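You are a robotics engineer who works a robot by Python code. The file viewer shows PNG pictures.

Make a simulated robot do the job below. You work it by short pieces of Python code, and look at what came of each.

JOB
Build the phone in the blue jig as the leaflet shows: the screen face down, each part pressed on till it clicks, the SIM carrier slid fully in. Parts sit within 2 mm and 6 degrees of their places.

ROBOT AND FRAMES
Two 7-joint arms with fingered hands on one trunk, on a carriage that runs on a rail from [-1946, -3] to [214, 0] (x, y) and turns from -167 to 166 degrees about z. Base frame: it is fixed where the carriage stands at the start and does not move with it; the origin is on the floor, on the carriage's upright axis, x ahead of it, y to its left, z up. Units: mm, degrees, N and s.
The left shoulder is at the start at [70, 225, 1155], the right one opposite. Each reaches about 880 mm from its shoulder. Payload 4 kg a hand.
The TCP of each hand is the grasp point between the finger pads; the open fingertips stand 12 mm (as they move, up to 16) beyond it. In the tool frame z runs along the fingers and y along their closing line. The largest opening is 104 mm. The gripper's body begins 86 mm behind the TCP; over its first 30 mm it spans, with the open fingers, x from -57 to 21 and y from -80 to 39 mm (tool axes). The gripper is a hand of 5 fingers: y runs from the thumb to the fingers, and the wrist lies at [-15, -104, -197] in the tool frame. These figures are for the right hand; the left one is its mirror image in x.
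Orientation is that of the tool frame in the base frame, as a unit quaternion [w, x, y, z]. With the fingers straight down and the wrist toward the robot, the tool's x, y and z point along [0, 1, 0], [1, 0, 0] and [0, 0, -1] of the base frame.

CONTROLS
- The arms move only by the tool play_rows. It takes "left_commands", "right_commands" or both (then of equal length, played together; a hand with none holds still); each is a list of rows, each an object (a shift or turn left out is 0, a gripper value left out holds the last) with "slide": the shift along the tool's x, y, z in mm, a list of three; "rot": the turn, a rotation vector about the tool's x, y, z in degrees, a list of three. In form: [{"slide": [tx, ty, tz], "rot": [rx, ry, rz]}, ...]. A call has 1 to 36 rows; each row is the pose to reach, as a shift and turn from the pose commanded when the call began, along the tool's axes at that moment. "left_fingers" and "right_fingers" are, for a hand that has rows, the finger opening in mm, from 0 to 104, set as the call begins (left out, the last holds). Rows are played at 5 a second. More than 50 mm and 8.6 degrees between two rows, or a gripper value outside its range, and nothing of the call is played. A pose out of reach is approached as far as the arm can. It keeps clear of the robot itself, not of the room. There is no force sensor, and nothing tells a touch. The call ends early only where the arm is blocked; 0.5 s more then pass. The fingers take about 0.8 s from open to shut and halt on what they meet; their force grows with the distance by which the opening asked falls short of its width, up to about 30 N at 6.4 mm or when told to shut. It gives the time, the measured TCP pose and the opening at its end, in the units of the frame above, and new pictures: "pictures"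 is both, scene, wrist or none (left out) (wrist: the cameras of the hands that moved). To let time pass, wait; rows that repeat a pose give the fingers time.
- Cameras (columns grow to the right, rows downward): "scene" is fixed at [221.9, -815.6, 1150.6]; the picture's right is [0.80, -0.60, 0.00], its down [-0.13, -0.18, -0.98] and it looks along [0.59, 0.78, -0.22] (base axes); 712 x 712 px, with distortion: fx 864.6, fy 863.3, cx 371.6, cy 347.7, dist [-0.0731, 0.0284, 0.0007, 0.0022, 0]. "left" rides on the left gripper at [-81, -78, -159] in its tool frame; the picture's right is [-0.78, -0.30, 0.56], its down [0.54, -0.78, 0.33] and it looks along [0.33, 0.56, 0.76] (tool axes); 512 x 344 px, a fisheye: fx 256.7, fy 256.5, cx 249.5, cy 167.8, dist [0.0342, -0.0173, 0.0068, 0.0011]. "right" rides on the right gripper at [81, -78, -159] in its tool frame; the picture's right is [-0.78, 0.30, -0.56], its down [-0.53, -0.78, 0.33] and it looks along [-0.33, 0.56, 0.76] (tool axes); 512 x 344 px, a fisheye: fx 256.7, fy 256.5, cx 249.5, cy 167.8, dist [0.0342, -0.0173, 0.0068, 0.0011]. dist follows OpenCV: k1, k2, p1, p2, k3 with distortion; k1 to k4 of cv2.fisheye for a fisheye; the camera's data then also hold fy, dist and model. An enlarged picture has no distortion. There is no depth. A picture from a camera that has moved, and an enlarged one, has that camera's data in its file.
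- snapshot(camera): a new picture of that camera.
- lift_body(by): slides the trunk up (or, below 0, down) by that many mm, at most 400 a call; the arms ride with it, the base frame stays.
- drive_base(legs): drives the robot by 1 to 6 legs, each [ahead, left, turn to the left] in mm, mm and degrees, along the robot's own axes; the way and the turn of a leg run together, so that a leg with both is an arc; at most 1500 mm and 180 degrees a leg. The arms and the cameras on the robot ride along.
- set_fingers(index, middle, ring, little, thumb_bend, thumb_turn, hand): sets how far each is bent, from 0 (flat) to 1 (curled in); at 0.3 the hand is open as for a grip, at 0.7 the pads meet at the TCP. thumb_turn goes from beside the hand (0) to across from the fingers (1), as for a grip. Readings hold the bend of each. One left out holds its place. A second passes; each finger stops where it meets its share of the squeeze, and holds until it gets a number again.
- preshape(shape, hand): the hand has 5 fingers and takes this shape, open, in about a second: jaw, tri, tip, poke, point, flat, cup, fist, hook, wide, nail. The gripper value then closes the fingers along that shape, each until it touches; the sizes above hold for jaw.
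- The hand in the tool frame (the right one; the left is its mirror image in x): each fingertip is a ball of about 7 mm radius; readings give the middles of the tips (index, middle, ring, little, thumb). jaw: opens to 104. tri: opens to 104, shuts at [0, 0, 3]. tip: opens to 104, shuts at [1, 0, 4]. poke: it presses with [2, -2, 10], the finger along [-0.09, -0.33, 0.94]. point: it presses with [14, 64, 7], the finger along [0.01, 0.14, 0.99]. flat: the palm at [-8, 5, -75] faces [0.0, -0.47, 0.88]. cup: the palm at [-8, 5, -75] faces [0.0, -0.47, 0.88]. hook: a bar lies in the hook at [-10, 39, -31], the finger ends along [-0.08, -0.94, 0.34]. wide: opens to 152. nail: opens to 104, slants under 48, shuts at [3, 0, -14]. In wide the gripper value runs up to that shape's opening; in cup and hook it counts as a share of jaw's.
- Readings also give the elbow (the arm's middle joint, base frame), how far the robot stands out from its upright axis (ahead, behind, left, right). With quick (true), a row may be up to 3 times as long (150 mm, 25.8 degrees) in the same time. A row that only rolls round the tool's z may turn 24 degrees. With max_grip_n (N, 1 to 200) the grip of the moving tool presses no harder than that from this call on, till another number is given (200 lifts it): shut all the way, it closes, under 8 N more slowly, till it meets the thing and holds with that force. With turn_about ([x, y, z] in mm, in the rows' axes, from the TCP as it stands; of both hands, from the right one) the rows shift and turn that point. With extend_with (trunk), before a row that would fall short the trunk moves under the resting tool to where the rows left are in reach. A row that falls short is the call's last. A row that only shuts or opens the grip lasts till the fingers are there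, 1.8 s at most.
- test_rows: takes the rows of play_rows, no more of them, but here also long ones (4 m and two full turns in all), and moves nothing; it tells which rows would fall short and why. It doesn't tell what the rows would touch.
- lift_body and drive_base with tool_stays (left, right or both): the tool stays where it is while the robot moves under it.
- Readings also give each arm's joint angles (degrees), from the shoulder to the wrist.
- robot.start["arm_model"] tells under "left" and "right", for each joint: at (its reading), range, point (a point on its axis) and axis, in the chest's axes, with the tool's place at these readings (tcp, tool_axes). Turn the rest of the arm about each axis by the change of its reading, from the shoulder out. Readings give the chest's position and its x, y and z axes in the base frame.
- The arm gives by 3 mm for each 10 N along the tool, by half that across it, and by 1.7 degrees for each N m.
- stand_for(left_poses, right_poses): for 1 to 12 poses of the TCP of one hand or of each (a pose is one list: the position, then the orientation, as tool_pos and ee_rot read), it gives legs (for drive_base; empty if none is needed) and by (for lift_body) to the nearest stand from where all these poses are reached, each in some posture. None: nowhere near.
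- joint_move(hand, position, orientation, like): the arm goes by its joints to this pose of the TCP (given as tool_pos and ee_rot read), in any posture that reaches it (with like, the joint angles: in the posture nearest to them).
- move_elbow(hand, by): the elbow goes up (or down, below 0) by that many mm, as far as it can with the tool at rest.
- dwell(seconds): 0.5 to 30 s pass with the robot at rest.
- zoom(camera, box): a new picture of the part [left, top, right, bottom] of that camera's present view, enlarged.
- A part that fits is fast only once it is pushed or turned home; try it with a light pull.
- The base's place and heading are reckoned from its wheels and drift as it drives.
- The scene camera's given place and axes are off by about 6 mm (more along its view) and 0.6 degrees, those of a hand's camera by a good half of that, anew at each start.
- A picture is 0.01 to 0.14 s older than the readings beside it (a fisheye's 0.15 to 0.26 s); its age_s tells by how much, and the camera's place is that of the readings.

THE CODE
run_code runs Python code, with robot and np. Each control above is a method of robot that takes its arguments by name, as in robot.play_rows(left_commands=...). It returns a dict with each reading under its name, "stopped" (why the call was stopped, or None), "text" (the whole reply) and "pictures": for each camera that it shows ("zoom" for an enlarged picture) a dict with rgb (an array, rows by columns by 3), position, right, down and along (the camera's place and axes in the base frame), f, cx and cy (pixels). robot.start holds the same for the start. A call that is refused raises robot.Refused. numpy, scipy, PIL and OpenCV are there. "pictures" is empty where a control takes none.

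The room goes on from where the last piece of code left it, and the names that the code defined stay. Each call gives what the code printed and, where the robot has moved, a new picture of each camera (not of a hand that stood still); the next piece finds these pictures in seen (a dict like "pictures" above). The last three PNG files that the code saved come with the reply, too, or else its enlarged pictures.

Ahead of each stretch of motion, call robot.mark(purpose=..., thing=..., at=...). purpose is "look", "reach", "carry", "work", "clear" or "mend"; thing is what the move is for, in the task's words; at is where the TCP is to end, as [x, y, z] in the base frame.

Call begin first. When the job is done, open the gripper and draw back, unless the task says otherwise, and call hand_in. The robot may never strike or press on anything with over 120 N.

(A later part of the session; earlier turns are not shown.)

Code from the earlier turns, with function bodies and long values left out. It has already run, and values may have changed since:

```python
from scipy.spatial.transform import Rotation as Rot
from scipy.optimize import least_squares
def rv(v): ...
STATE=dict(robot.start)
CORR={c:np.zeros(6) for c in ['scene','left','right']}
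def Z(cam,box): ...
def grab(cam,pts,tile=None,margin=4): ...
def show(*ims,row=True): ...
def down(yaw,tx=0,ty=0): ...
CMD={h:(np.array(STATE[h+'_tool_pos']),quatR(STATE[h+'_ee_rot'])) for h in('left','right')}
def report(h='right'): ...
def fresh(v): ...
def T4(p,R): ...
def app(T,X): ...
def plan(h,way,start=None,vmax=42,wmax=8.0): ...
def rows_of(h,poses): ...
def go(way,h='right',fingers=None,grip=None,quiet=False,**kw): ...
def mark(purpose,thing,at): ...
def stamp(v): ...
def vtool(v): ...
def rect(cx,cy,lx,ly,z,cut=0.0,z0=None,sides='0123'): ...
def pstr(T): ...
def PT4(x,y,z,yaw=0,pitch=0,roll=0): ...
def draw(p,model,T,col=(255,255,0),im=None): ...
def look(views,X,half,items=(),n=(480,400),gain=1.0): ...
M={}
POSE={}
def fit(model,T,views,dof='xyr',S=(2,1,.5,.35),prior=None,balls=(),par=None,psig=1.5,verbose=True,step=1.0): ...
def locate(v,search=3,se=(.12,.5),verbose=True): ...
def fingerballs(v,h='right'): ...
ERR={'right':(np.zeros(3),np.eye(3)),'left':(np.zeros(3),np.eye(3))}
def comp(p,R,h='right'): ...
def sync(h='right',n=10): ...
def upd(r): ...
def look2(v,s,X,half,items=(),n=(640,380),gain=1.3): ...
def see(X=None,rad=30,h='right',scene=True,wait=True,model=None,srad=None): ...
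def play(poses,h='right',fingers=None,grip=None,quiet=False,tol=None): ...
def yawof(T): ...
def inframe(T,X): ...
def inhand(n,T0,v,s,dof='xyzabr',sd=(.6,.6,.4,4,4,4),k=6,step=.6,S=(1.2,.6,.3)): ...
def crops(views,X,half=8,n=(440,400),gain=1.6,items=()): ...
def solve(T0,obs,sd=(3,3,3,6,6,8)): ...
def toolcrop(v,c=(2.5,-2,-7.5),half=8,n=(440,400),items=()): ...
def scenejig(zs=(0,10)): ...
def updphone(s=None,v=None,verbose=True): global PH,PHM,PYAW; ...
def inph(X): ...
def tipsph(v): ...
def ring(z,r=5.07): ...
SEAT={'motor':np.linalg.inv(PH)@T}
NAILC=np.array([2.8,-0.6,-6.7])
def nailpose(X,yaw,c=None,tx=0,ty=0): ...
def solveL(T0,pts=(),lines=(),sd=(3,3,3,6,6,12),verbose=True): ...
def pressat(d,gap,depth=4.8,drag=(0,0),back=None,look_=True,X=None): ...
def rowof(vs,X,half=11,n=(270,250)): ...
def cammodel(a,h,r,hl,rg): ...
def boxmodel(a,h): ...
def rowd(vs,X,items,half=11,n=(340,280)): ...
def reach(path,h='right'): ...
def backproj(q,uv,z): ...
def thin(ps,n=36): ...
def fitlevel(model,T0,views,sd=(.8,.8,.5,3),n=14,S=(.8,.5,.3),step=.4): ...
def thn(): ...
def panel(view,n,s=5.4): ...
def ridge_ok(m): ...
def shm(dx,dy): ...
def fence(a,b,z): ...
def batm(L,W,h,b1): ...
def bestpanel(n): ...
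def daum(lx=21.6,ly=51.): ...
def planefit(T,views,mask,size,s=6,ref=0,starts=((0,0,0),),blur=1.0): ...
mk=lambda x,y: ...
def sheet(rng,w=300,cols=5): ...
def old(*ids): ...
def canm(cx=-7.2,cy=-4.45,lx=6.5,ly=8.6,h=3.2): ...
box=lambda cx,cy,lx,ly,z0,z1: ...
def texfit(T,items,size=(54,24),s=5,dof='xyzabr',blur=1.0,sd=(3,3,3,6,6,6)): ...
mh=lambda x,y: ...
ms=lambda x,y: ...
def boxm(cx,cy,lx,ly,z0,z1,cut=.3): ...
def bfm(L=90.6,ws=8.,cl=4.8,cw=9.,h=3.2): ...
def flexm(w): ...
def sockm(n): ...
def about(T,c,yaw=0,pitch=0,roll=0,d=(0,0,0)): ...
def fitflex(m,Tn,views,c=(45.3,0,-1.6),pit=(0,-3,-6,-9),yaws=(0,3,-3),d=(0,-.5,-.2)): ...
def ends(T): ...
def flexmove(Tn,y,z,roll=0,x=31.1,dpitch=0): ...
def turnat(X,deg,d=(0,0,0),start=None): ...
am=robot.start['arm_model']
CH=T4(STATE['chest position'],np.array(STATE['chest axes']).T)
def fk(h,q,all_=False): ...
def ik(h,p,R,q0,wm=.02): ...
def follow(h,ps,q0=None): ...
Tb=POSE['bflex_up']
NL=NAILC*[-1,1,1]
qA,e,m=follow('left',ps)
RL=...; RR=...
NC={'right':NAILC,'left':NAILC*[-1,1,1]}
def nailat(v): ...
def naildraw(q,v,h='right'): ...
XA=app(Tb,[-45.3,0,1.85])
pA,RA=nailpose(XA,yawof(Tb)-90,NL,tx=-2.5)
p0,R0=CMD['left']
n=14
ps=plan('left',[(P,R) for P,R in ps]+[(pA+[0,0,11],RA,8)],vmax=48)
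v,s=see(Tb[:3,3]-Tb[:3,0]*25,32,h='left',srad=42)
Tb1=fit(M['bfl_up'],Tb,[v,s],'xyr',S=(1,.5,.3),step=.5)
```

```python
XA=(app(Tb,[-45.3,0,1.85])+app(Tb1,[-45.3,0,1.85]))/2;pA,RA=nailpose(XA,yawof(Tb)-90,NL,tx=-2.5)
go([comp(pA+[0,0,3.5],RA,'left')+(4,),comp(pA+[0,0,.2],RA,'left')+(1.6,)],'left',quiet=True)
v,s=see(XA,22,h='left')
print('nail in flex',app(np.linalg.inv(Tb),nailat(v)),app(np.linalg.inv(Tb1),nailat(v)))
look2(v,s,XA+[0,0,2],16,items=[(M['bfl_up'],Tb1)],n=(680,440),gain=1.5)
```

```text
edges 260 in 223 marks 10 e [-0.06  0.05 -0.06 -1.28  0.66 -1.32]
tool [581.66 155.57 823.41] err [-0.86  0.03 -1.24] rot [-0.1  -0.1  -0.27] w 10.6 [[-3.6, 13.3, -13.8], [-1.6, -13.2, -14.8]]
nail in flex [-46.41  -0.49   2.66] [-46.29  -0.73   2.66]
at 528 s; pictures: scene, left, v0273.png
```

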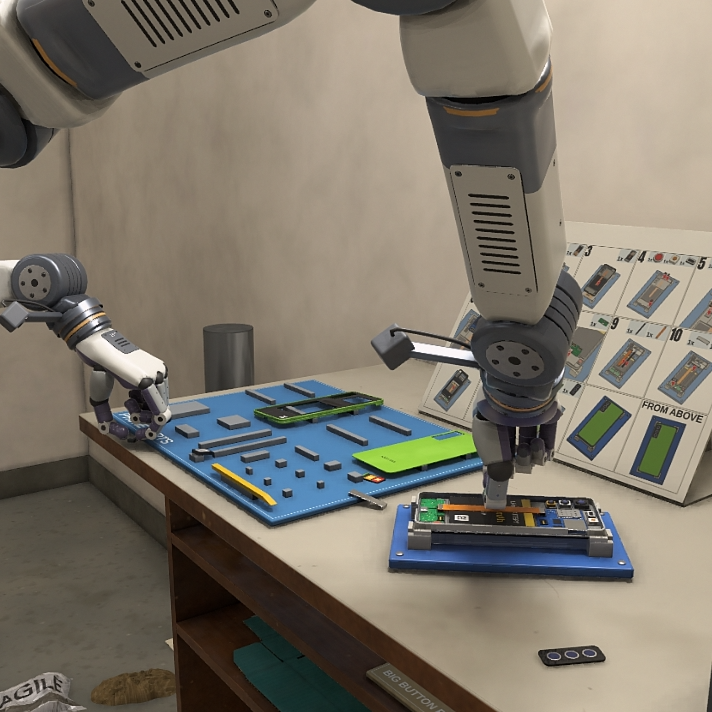

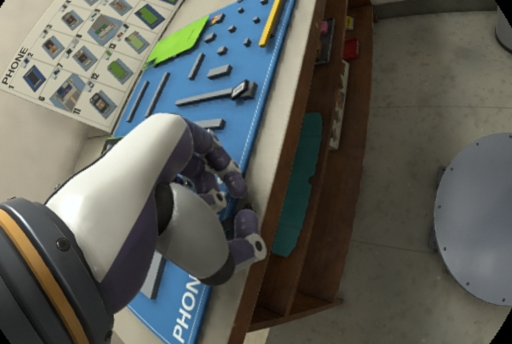

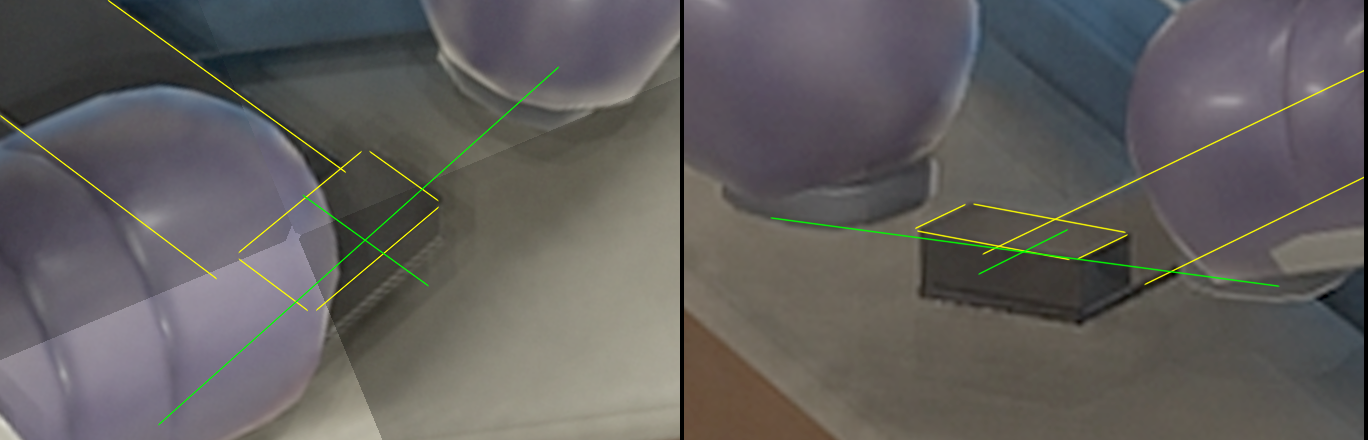

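```python
p,R=CMD['left'];go([(p+Tb[:3,:3]@[1.2,.3,-1.25],R,1.2)],'left',quiet=True)
v,s=see(XA,22,h='left')
print('nail in flex',app(np.linalg.inv(Tb),nailat(v)),app(np.linalg.inv(Tb1),nailat(v)))
look2(v,s,XA+[0,0,2],16,items=[(M['bfl_up'],Tb1)],n=(680,440),gain=1.5)
```

```text
edges 268 in 227 marks 8 e [-0.05  0.15 -0.13 -1.34  0.26 -1.46]
tool [582.34 156.41 821.46] err [-0.94 -0.12 -1.94] rot [-0.09 -0.09 -0.27] w 10.6 [[-3.6, 13.3, -13.8], [-1.6, -13.2, -14.8]]
nail in flex [-45.36  -0.26   0.72] [-45.24  -0.49   0.72]
at 529 s; pictures: scene, v0274.png
```

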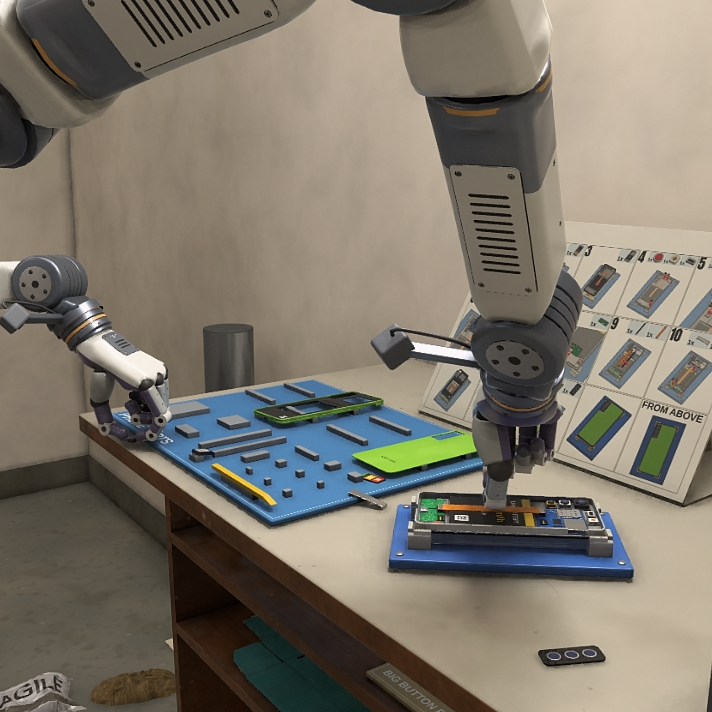

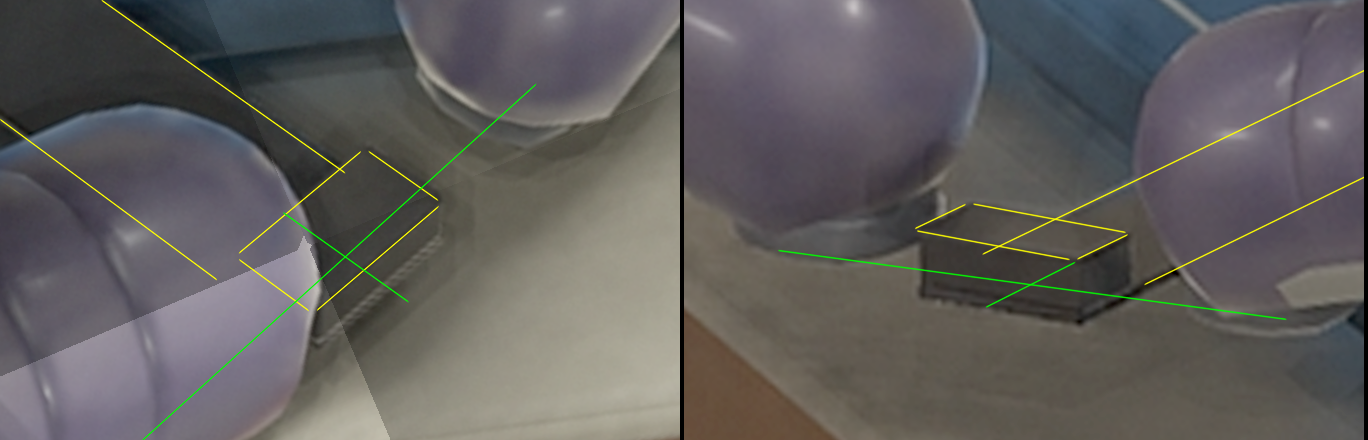

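```python
INHL=np.linalg.inv(T4(*vtool(v)))@Tb
play([CMD['left']]*3,'left',fingers=0,grip=4)
mark('carry','black flex',[730,40,1035])
p,R=CMD['left'];go([(p+[0,0,3],R,1.5),(p+[3,0,12],R,4.5)],'left',quiet=True)
v,s=see(XA+[10,8,12],30,h='left',srad=60)
Tn=T4(*vtool(v))@INHL
look2(v,s,app(Tn,[-25,0,0]),40,items=[(M['bfl_up'],Tn)],n=(680,440),gain=1.5)
look2(v,s,nailat(v),14,items=[(M['bfl_up'],Tn)],n=(680,400),gain=1.6)
```

```text
t 530.5 left at [583.4 156.  823.2] err [ 0.12 -0.53 -0.2 ] rot err [-0.04 -0.29 -0.05] w 4.3 tips [-4.3, 7.9, -14.2] [-2.8, -10.4, -14.7]
edges 263 in 232 marks 21 e [-0.07  0.08 -0.1  -0.52  0.52 -0.33]
tool [585.72 157.32 834.23] err [-0.56  0.79 -1.17] rot [-0.07 -0.11 -0.27] w 4.3 [[-4.3, 7.9, -14.2], [-2.8, -10.4, -14.7]]
at 532 s; pictures: scene, left, v0275.png, v0276.png
```

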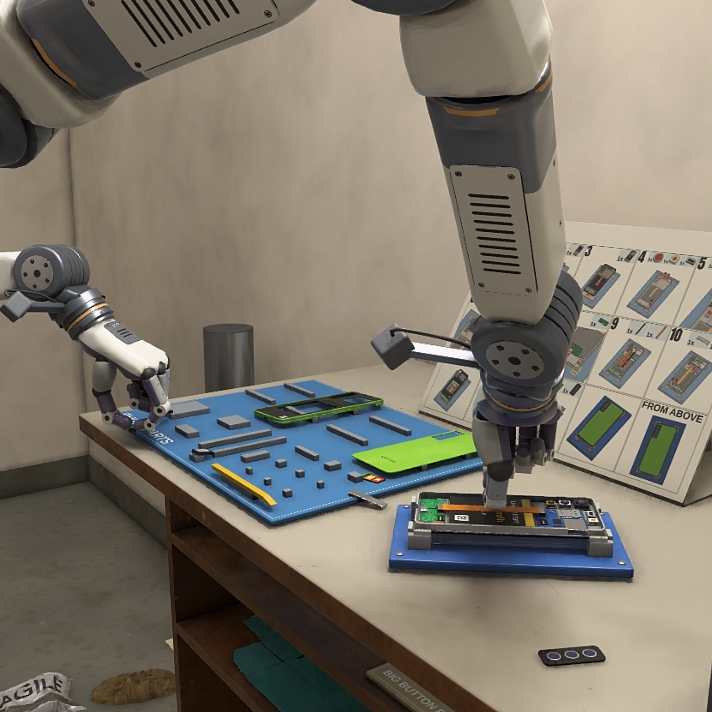

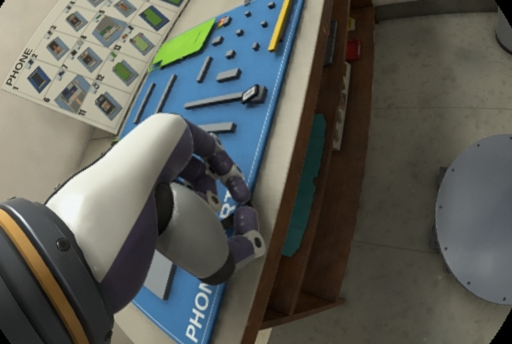

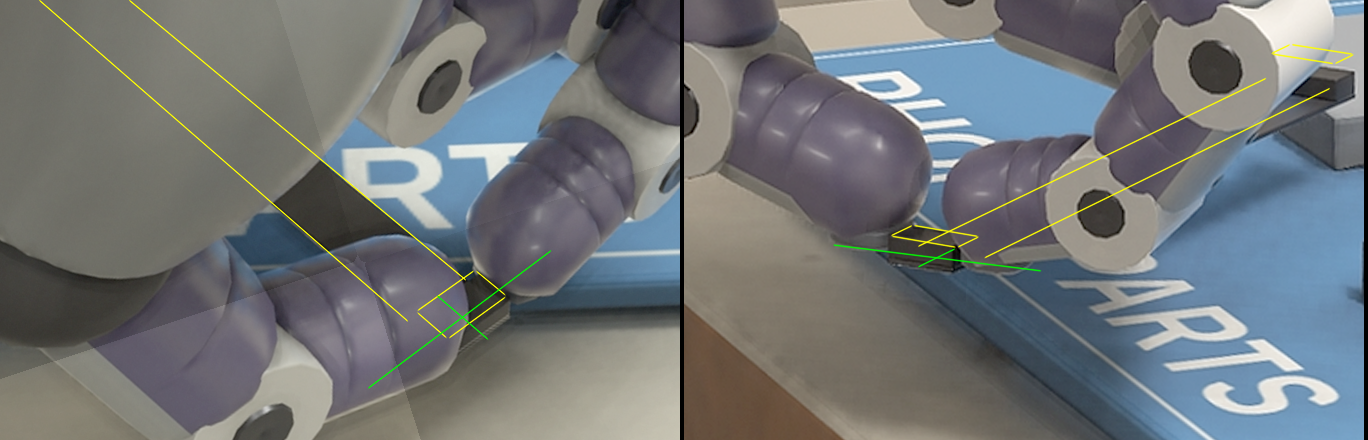

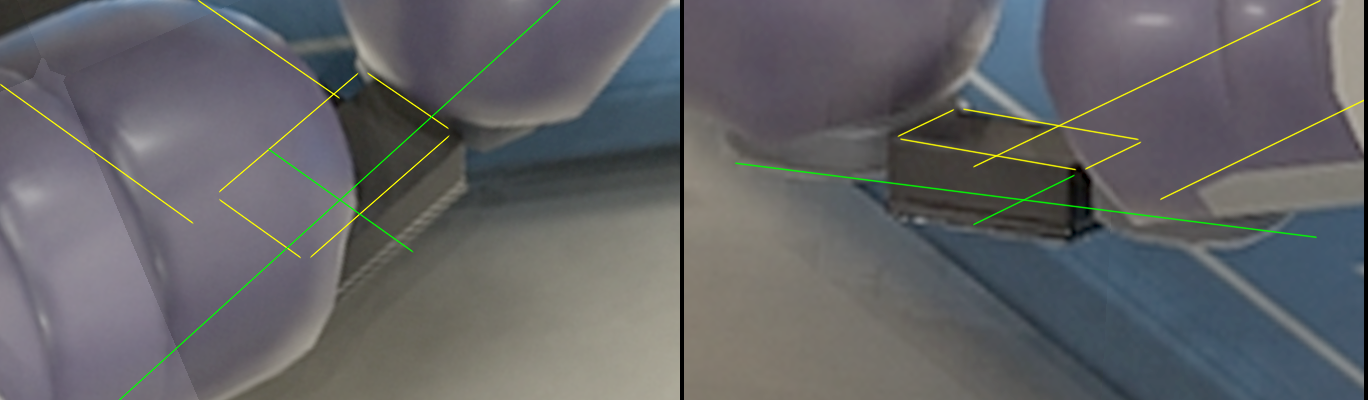

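```python
def play2(PL,PR,test=False,lf=None,rf=None,grip=None):
    kw={'left_commands':rows_of('left',PL),'right_commands':rows_of('right',PR)}
    t=robot.test_rows(**kw)['text'];ok='fall short' not in t
    if test or not ok: print([l[:260] for l in t.split('\n') if 'fingertips' not in l][:3])
    if test: return ok
    if not ok: raise RuntimeError('out of reach')
    if lf is not None: kw['left_fingers']=float(lf)
    if rf is not None: kw['right_fingers']=float(rf)
    if grip is not None: kw['max_grip_n']=grip
    r=upd(robot.play_rows(**kw));CMD['left']=PL[-1];CMD['right']=PR[-1];report('left');report('right');return r
sm=lambda t:np.clip(t,0,1)**2*(3-2*np.clip(t,0,1))
def steps(h,ps):
    q=[CMD[h]]+list(ps);return max(np.linalg.norm(a[0]-b[0]) for a,b in zip(q,q[1:])),max(np.degrees(Rot.from_matrix(a[1].T@b[1]).magnitude()) for a,b in zip(q,q[1:]))
XL=np.array([735,45,1035.]);n=26
pl,Rl=CMD['left'];X0=pl+Rl@NL;y0=yawof(Tb)-90
pr,Rr=CMD['right'];XR0=pr+Rr@NAILC;yr=np.degrees(np.arctan2(Rr[1,1],Rr[0,1]))
RRh=down(30,0,90);XR1=XL-[0,0,90.6]-RRh[:,2]*28
PL=[];PR=[]
for i in range(1,n+1):
    t=i/n;u=sm(t);a=sm((t-.08)/.92)
    R=down(y0+(30-y0)*a,-2.5*(1-a),0)@rv([0,-90*a,0]);X=np.r_[X0[:2]+(XL-X0)[:2]*sm(t*1.05),X0[2]+(XL[2]-X0[2])*sm(t*1.15)];PL.append((X-R@NL,R))
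    a=sm((t-.12)/.88);R=down(yr+(30-yr)*a,-4.5*(1-a),0)@rv([0,90*a,0]);X=np.r_[XR0[:2]+(XR1-XR0)[:2]*sm((t-.1)/.9),XR0[2]+(XR1[2]-XR0[2])*sm(t*1.7)];PR.append((X-R@NAILC,R))
print(steps('left',PL),steps('right',PR))
print('strip end z',[round((p+R@[90,0,-6])[2]) for p,R in PL][::2])
print('right low',[round(min((p+R@c)[2] for c in([-58,10,-25],[-58,-40,-120],[-60,-104,-197]))) for p,R in PR][::2])
q,e,m=follow('right',PR[::3]+[PR[-1]]);print(q.round(0),e,m,[p.round(0) for p in fk('right',q,True)[1][3:]])
q,e,m=follow('left',PL[::3]+[PL[-1]]);print(q.round(0),e,m,[p.round(0) for p in fk('left',q,True)[1][3:]])
play2(PL+[PL[-1]],PR+[(PR[-1][0]+RRh[:,2]*30,RRh)],test=True)
```

```text
(np.float64(17.33027074008489), np.float64(7.517860915783297)) (np.float64(20.273721405684583), np.float64(5.968631417978406))
strip end z [842, 850, 860, 870, 880, 890, 901, 912, 924, 934, 941, 942, 942]
right low [881, 889, 899, 909, 917, 920, 919, 912, 902, 894, 888, 885, 883]
[ 23.  72. -61.  96.  22.  41. 125.] 0.01927164119891545 31.828555506806907 [array([ 592., -407., 1105.]), array([ 653., -349., 1044.]), array([ 754., -196.,  927.]), array([ 761., -142.,  927.])]
[ 20.   0. -50. 103.  11. -25.  96.] 0.010581592381466628 21.89901514728435 [array([278., 282., 900.]), array([372., 243., 926.]), array([ 550.,  158., 1017.]), array([ 600.,  137., 1017.])]
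['every row is in reach']
at 532 s; pictures: scene
```

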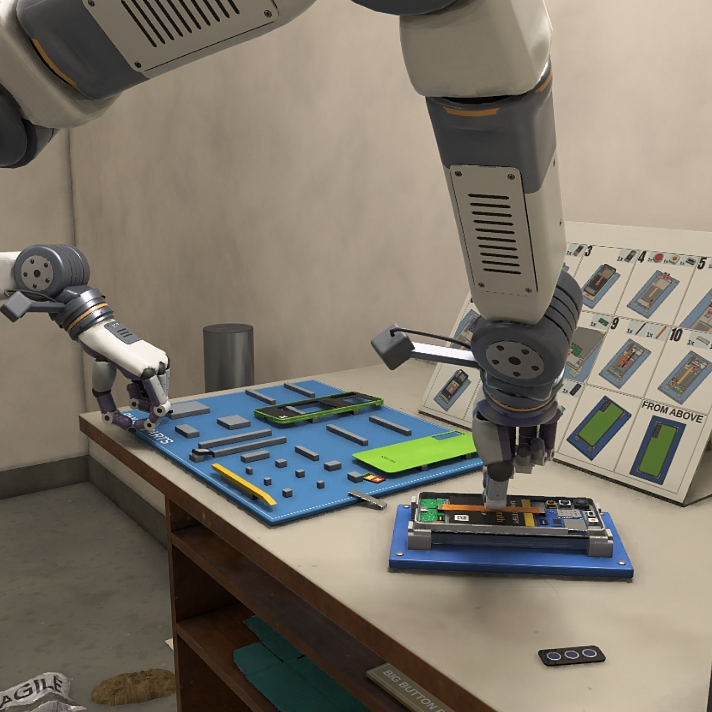

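```python
PL=[]
for i in range(1,n+1):
    t=i/n;a=sm((t-.1)/.9)
    R=down(y0+(30-y0)*a,-2.5*(1-a),0)@rv([0,-85*a,0]);X=np.r_[X0[:2]+(XL-X0)[:2]*sm(t*1.05),X0[2]+(XL[2]-X0[2])*sm(t*1.35)];PL.append((X-R@NL,R))
print(steps('left',PL))
mark('carry','black flex',PL[-1][0])
play2(PL,PR,rf=11)
XB=XL-[0,0,90]
def seeair(X,pts,cams=('right','scene'),wait=True):
    if wait: upd(robot.dwell(seconds=0.5))
    out=[]
    for h in cams:
        w_=stamp(grab(h,pts))
        if h!='scene':
            for b in [[0,0,176,176],[0,168,176,344],[130,0,306,176],[130,168,306,344],[270,0,446,176]]: w_['tiles'].append(dict(Z(h,b if h=='right' else [512-b[2],b[1],512-b[0],b[3]]),coarse=True))
            locate(w_,verbose=True);w_['balls']=fingerballs(w_,h);p,R=vtool(w_);ERR[h]=(p-CMD[h][0],R@CMD[h][1].T);print(h,'err',ERR[h][0],np.degrees(Rot.from_matrix(ERR[h][1]).as_rotvec()),STATE[h+'_grip_width'],[STATE[h+'_fingertips'][i] for i in(0,4)])
        else: fresh(w_)
        out.append(w_)
    return out
pts=[XL+[a,b,c] for a in(-20,20) for b in(-25,20) for c in(-110,15)]
v,s,vl=seeair(XB,pts,('right','scene','left'))
Tn=T4(*vtool(vl))@INHL
look([v,s,vl],XL-[0,0,45],62,items=[(M['bfl_up'],Tn)],n=(480,600),gain=1.3)
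```

```text
(np.float64(18.5955522752784), np.float64(7.459024505147382))
t 538.1 left at [ 738.6   40.1 1031.7] err [-0.13  0.37  0.07] rot err [-0.12 -0.07  0.05] w 4.2 tips [-4.3, 7.9, -14.2] [-2.8, -10.4, -14.7]
t 538.1 right at [745.7  27.2 941.9] err [-0.47  0.35  0.3 ] rot err [-0.01 -0.18 -0.16] w 12.6 tips [2.9, 13.2, -12.7] [3.0, -13.5, -15.6]
located by 6 med 0.06 max 0.13 e [ 0.03 -0.09 -0.05 -0.59  0.09 -1.24]
right err [-0.97  0.07 -1.44] [ 0.04 -0.31 -0.17] 12.6 [[2.9, 13.2, -12.7], [3.0, -13.5, -15.6]]
located by 15 med 0.16 max 0.31 e [-0.07  0.03 -0.   -0.43 -0.13 -0.47]
left err [ 0.26 -0.84  0.62] [-0.12 -0.19  0.07] 4.2 [[-4.3, 7.9, -14.2], [-2.8, -10.4, -14.7]]
at 539 s; pictures: scene, right, left, v0277.png
```

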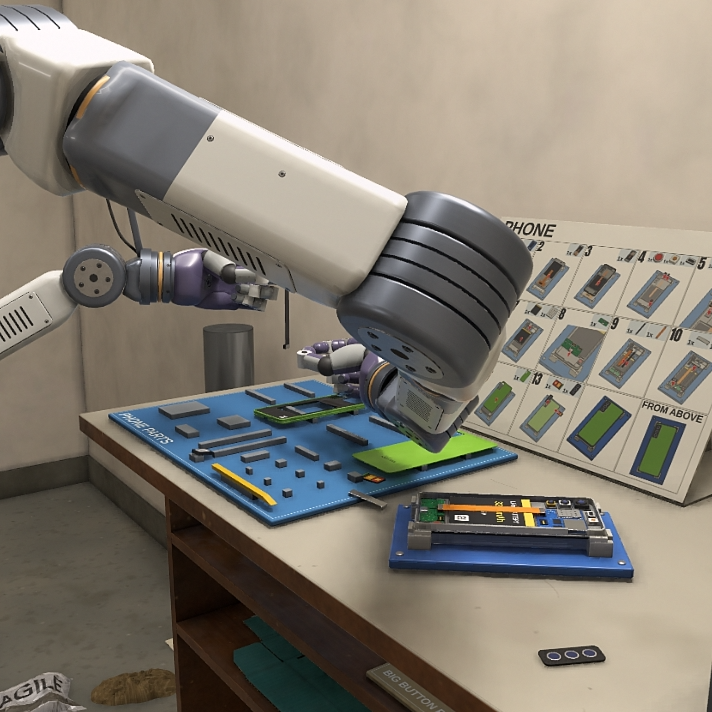

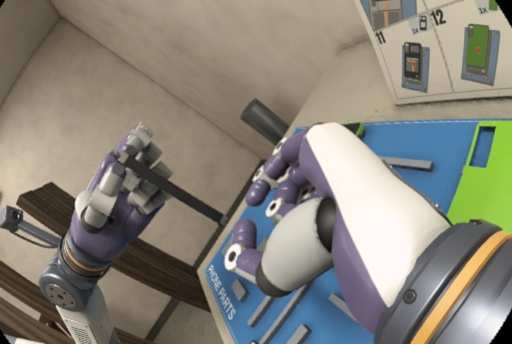

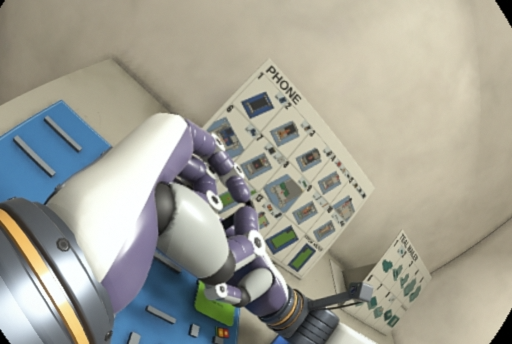

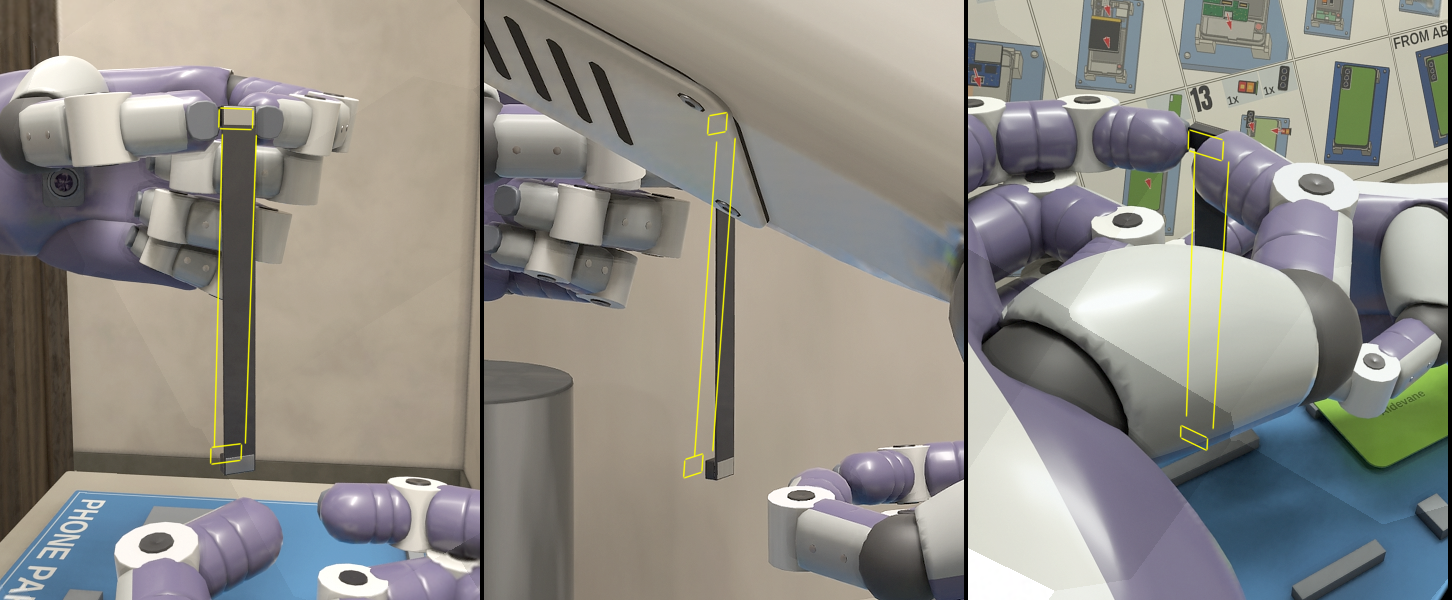

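```python
M['bfl']=rect(0,0,95.7,9,0,cut=.4)+rect(45.35,0,4.2,8,0,cut=.3)+rect(-45.35,0,4.2,8,0,cut=.3)
T0=Tn@PT4(0,0,0,0,0,180)
s['balls']=[]
T1=fitflex(M['bfl'],T0,[v,s],c=(-45.3,0,0),pit=(0,-3,-5),yaws=(0,2,-2),d=(0,0,0))
print(pstr(np.linalg.inv(T0)@T1));print('nail in flex',app(np.linalg.inv(T1),nailat(v)),pstr(np.linalg.inv(T1)@T4(*vtool(v))))
bb=M['bfl']+box(45.35,0,5,9,-3.27,0)
show(rowd([v,s],app(T1,[45,0,0]),[(bb,T1)],half=12,n=(440,380)),rowd([v],app(T1,[-45,0,0]),[(bb,T1)],half=12,n=(440,380)))
```

```text
[358, 358, 357, 356, 356]
fit p [734.89 44.26 990.98] yaw 78.1 pitch 89.5 roll 141.9 pts [494, 363] in [383, 339] med 0.04 
p [-0.87 0.17 2.57] yaw 0.5 pitch -4.2 roll 1.3
nail in flex [47.84  1.12 27.15] p [50.70 1.30 20.45] yaw 180.0 pitch 0.5 roll -176.4
at 539 s; pictures: v0278.png
```

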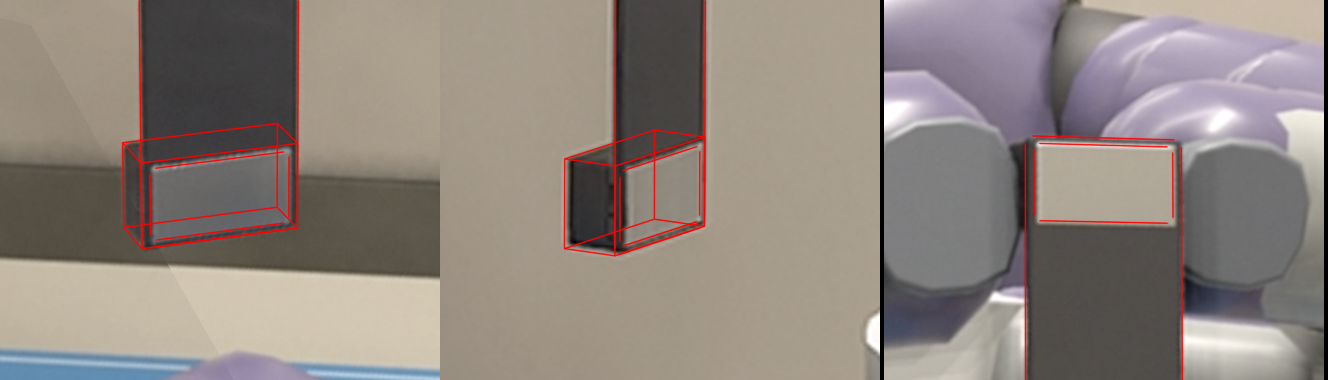

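```python
Rb=down(90,-1.5)
def gpose(T,z,y=.6,x=45.5): G=T@T4(np.array([x,y,z])-Rb@NAILC,Rb);return G[:3,3],G[:3,:3]
mark('reach','black flex',gpose(T1,-2.1)[0])
go([comp(*gpose(T1,8))+(7,),comp(*gpose(T1,1.0))+(2.5,)],quiet=True)
pts=[app(T1,[a,b,0]) for a in(-55,60) for b in(-15,15)]
v,s=seeair(XB,pts);s['balls']=v['balls']
T2=fit(M['bfl'],T1,[v,s],'xyzabr',S=(1.5,.8,.4,.3),step=.5)
print('nail in flex',app(np.linalg.inv(T2),nailat(v)),pstr(np.linalg.inv(T2)@T4(*vtool(v))))
look2(v,s,app(T2,[44,0,2]),16,items=[(bb,T2)],n=(680,440),gain=1.3)
```

```text
located by 5 med 0.05 max 0.07 e [ 0.02  0.04  0.04 -0.53  0.21 -0.91]
right err [-0.57  0.36 -1.65] [-0.26 -0.16  0.11] 12.6 [[2.9, 13.2, -12.7], [3.0, -13.5, -15.6]]
fit p [735.40 44.99 990.83] yaw 91.9 pitch 89.6 roll 155.8 pts [450, 146] in [404, 146] med 0.02 
nail in flex [45.53  0.47  1.34] p [48.36 1.18 -5.34] yaw 179.9 pitch 0.2 roll 179.0
at 541 s; pictures: scene, right, v0279.png
```

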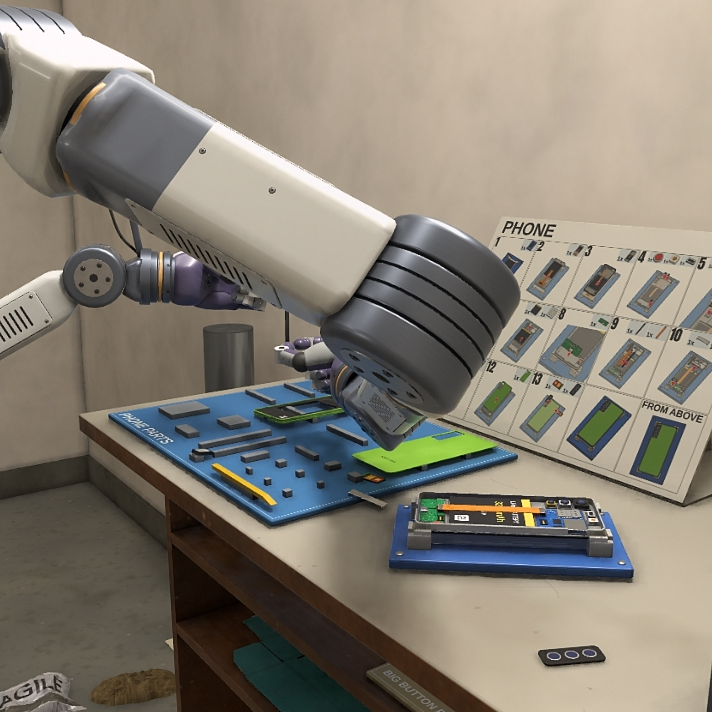

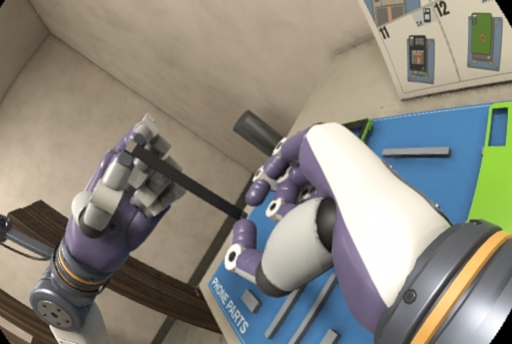

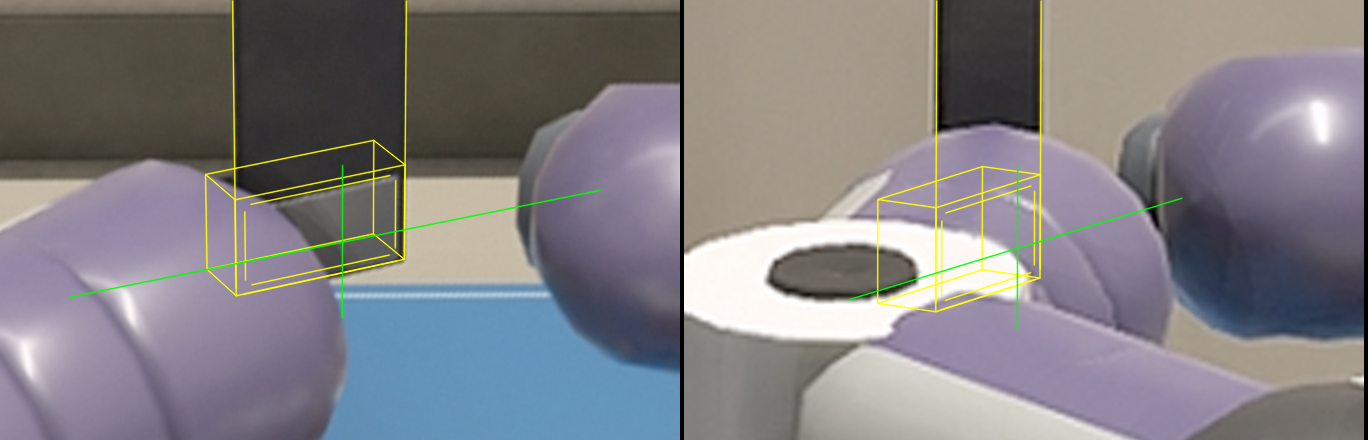

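```python
p,R=CMD['right'];go([(p+T2[:3,:3]@[.1,0,-3.5],R,1.3)],quiet=True)
v,s=seeair(XB,pts);s['balls']=v['balls']
T3=fit(M['bfl'],T2,[v,s],'xyzabr',S=(1.,.6,.4,.3),step=.5)
T4_=fit(M['bfl'],T3,[v],'xyzabr',S=(.4,.3),step=.5)
for T in(T3,T4_): print('nail in flex',app(np.linalg.inv(T),nailat(v)))
look2(v,s,app(T3,[44,0,2]),16,items=[(bb,T3)],n=(680,440),gain=1.3)
```

```text
located by 6 med 0.07 max 0.18 e [ 0.   -0.07  0.02 -0.01 -0.03 -0.81]
right err [-0.44  0.08 -0.94] [-0.2  -0.23  0.05] 12.6 [[2.9, 13.2, -12.7], [3.0, -13.5, -15.6]]
fit p [734.96 44.30 990.76] yaw 82.3 pitch 89.4 roll 146.0 pts [444, 136] in [380, 136] med 0.02 
fit p [734.97 45.16 990.86] yaw -62.5 pitch 89.8 roll 1.2 pts [447] in [412] med 0.01 
nail in flex [44.86  1.05 -2.22]
nail in flex [44.93  0.9  -1.93]
at 542 s; pictures: scene, v0280.png
```

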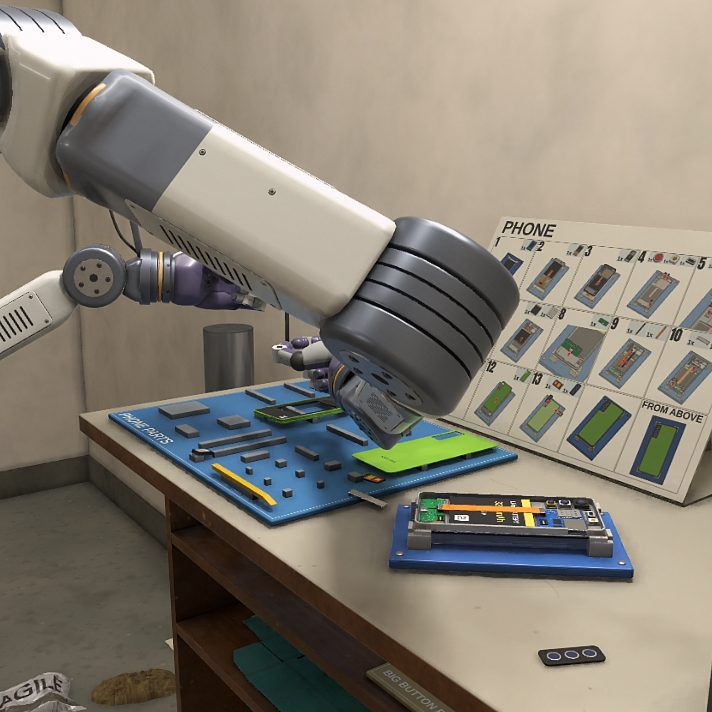

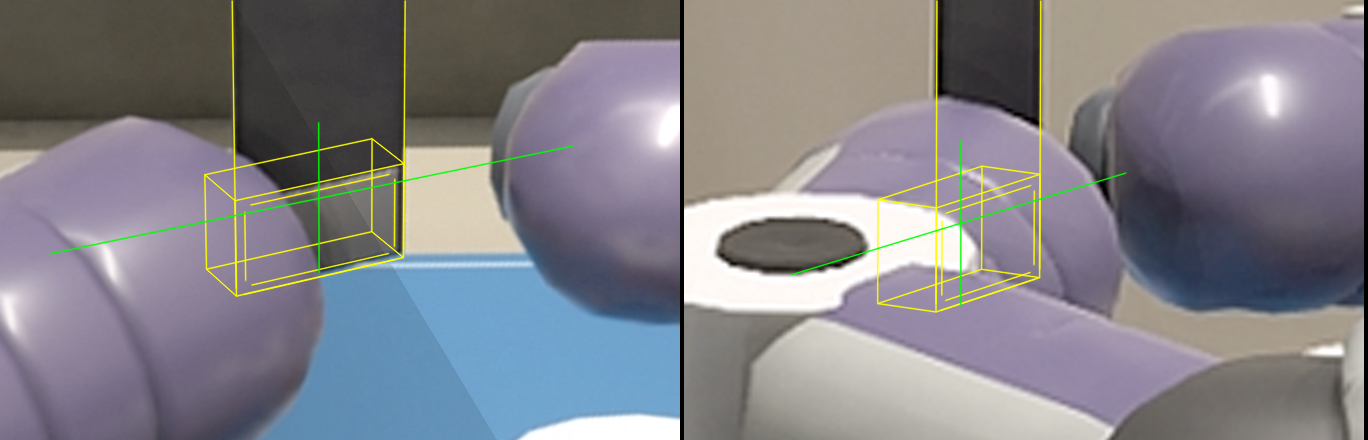

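```python
p,R=CMD['right'];go([(p+T2[:3,:3]@[1.0,0,-.15],R,1.3)],quiet=True)
v,s=seeair(XB,pts);s['balls']=v['balls']
T3=fit(M['bfl'],T3,[v,s],'xyzabr',S=(1.,.6,.4,.3),step=.5)
e=app(np.linalg.inv(T3),nailat(v));print('nail in flex',e)
if abs(e[0]-45.7)<.75 and -2.9<e[2]<-1.7:
    play([CMD['right']]*3,fingers=0,grip=4)
    v,s=seeair(XB,pts);s['balls']=v['balls']
    T3=fit(M['bfl'],T3,[v,s],'xyzabr',S=(2,1.,.6,.4,.3),step=.5);print('nail in flex',app(np.linalg.inv(T3),nailat(v)))
look2(v,s,app(T3,[44,0,2]),16,items=[(bb,T3)],n=(680,440),gain=1.3)
show(rowd([v],app(T3,[-45,0,0]),[(bb,T3)],half=12,n=(440,380)))
```

```text
located by 5 med 0.09 max 0.21 e [ 0.07 -0.03  0.02 -0.21  0.02 -1.55]
right err [-1.13  0.58 -1.01] [-0.21 -0.21  0.04] 12.6 [[2.9, 13.2, -12.7], [3.0, -13.5, -15.6]]
fit p [734.99 44.32 990.73] yaw 84.4 pitch 89.5 roll 148.0 pts [453, 135] in [371, 134] med 0.02 
nail in flex [45.91  0.64 -3.12]
at 543 s; pictures: scene, v0281.png, v0282.png
```

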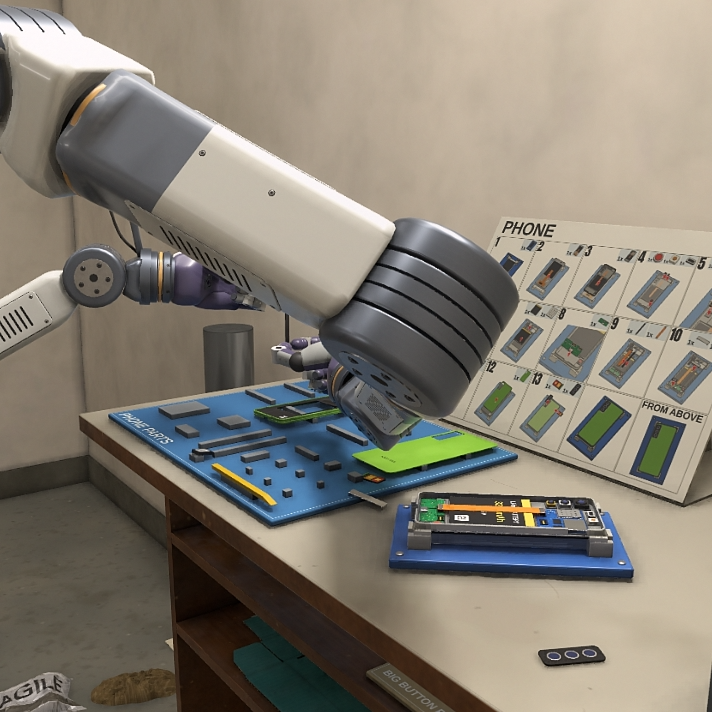

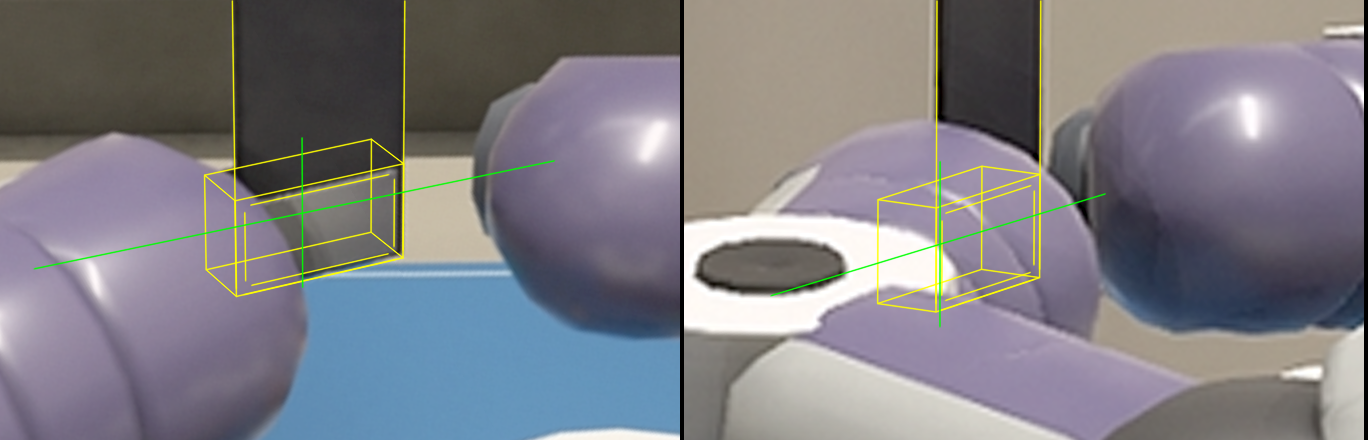

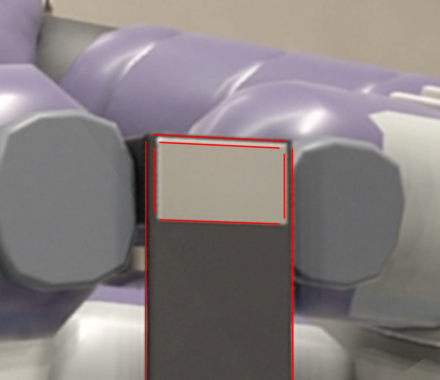

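```python
play([CMD['right']]*3,fingers=0,grip=4)
v,s=seeair(XB,pts);s['balls']=v['balls']
T3=fit(M['bfl'],T3,[v,s],'xyzabr',S=(2,1.,.6,.4,.3),step=.5);print('nail in flex',app(np.linalg.inv(T3),nailat(v)),pstr(np.linalg.inv(T3)@T4(*vtool(v))))
look2(v,s,app(T3,[44,0,2]),16,items=[(bb,T3)],n=(680,440),gain=1.3)
show(rowd([v],app(T3,[-45,0,0]),[(bb,T3)],half=12,n=(440,380)))
```

```text
t 544.5 right at [732.6  54.4 944. ] err [-0.47  0.82  0.9 ] rot err [-0.21 -0.16  0.02] w 3.9 tips [3.8, 8.1, -12.3] [2.5, -11.9, -14.8]
located by 5 med 0.10 max 0.19 e [ 0.08 -0.04  0.02 -0.22  0.01 -1.6 ]
right err [-1.1   0.57 -0.97] [-0.2  -0.22  0.05] 3.9 [[3.8, 8.1, -12.3], [2.5, -11.9, -14.8]]
fit p [734.65 44.67 990.68] yaw 114.9 pitch 89.0 roll 178.9 pts [417, 136] in [379, 134] med 0.02 
nail in flex [45.83  1.01 -2.17] p [48.73 1.73 -8.81] yaw -179.9 pitch 0.8 roll 179.0
at 545 s; pictures: scene, right, v0283.png, v0284.png
```

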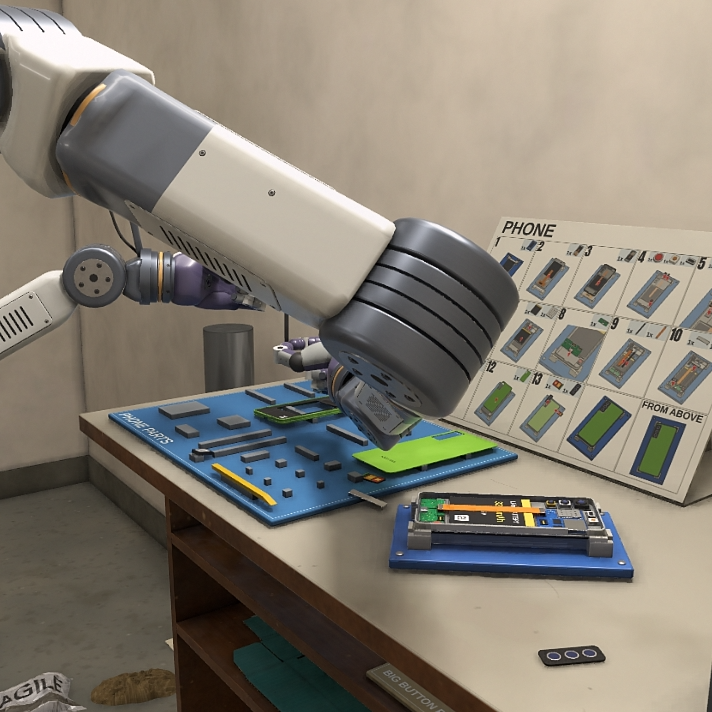

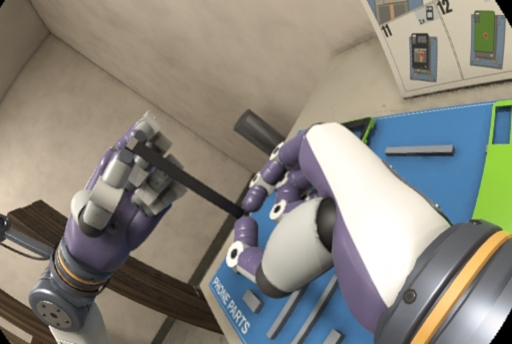

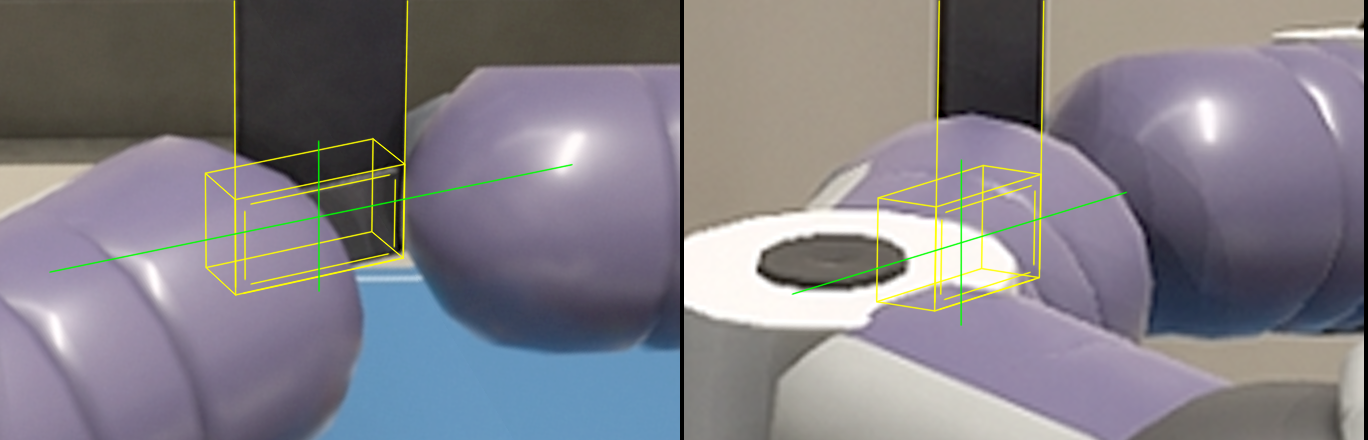

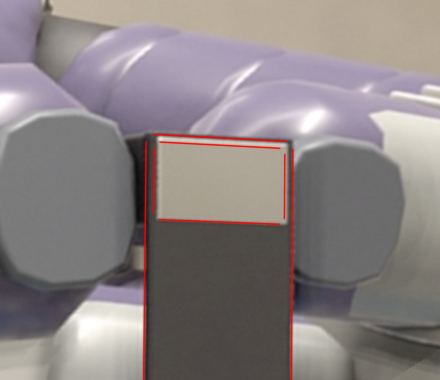

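```python
mark('clear','black flex',CMD['left'][0]-CMD['left'][1][:,2]*25)
play([CMD['left']]*3,'left',fingers=24,quiet=True)
p,R=CMD['left'];go([(p-R[:,2]*6,R,3),(p-R[:,2]*25,R,10)],'left',quiet=True)
v,s=seeair(XB,pts);s['balls']=v['balls']
T3=fitflex(M['bfl'],T3,[v,s],pit=(0,2,-2),yaws=(0,3,-3),d=(0,0,0));print('nail in flex',app(np.linalg.inv(T3),nailat(v)),pstr(np.linalg.inv(T3)@T4(*vtool(v))))
look([v,s],XL-[0,0,45],50,items=[(bb,T3)],n=(480,600),gain=1.3)
```

```text
located by 5 med 0.09 max 0.19 e [ 0.07 -0.04  0.02 -0.26  0.18 -1.58]
right err [-1.13  0.64 -0.94] [-0.22 -0.22  0.05] 3.9 [[3.8, 8.1, -12.3], [1.8, -11.7, -15.4]]
[256, 255, 255, 255, 255]
fit p [733.88 45.14 990.72] yaw 53.5 pitch 89.3 roll 117.7 pts [420, 140] in [350, 138] med 0.02 
nail in flex [45.82  0.98 -2.05] p [48.64 1.65 -8.74] yaw 179.4 pitch 0.2 roll 179.2
at 548 s; pictures: scene, left, v0285.png
```

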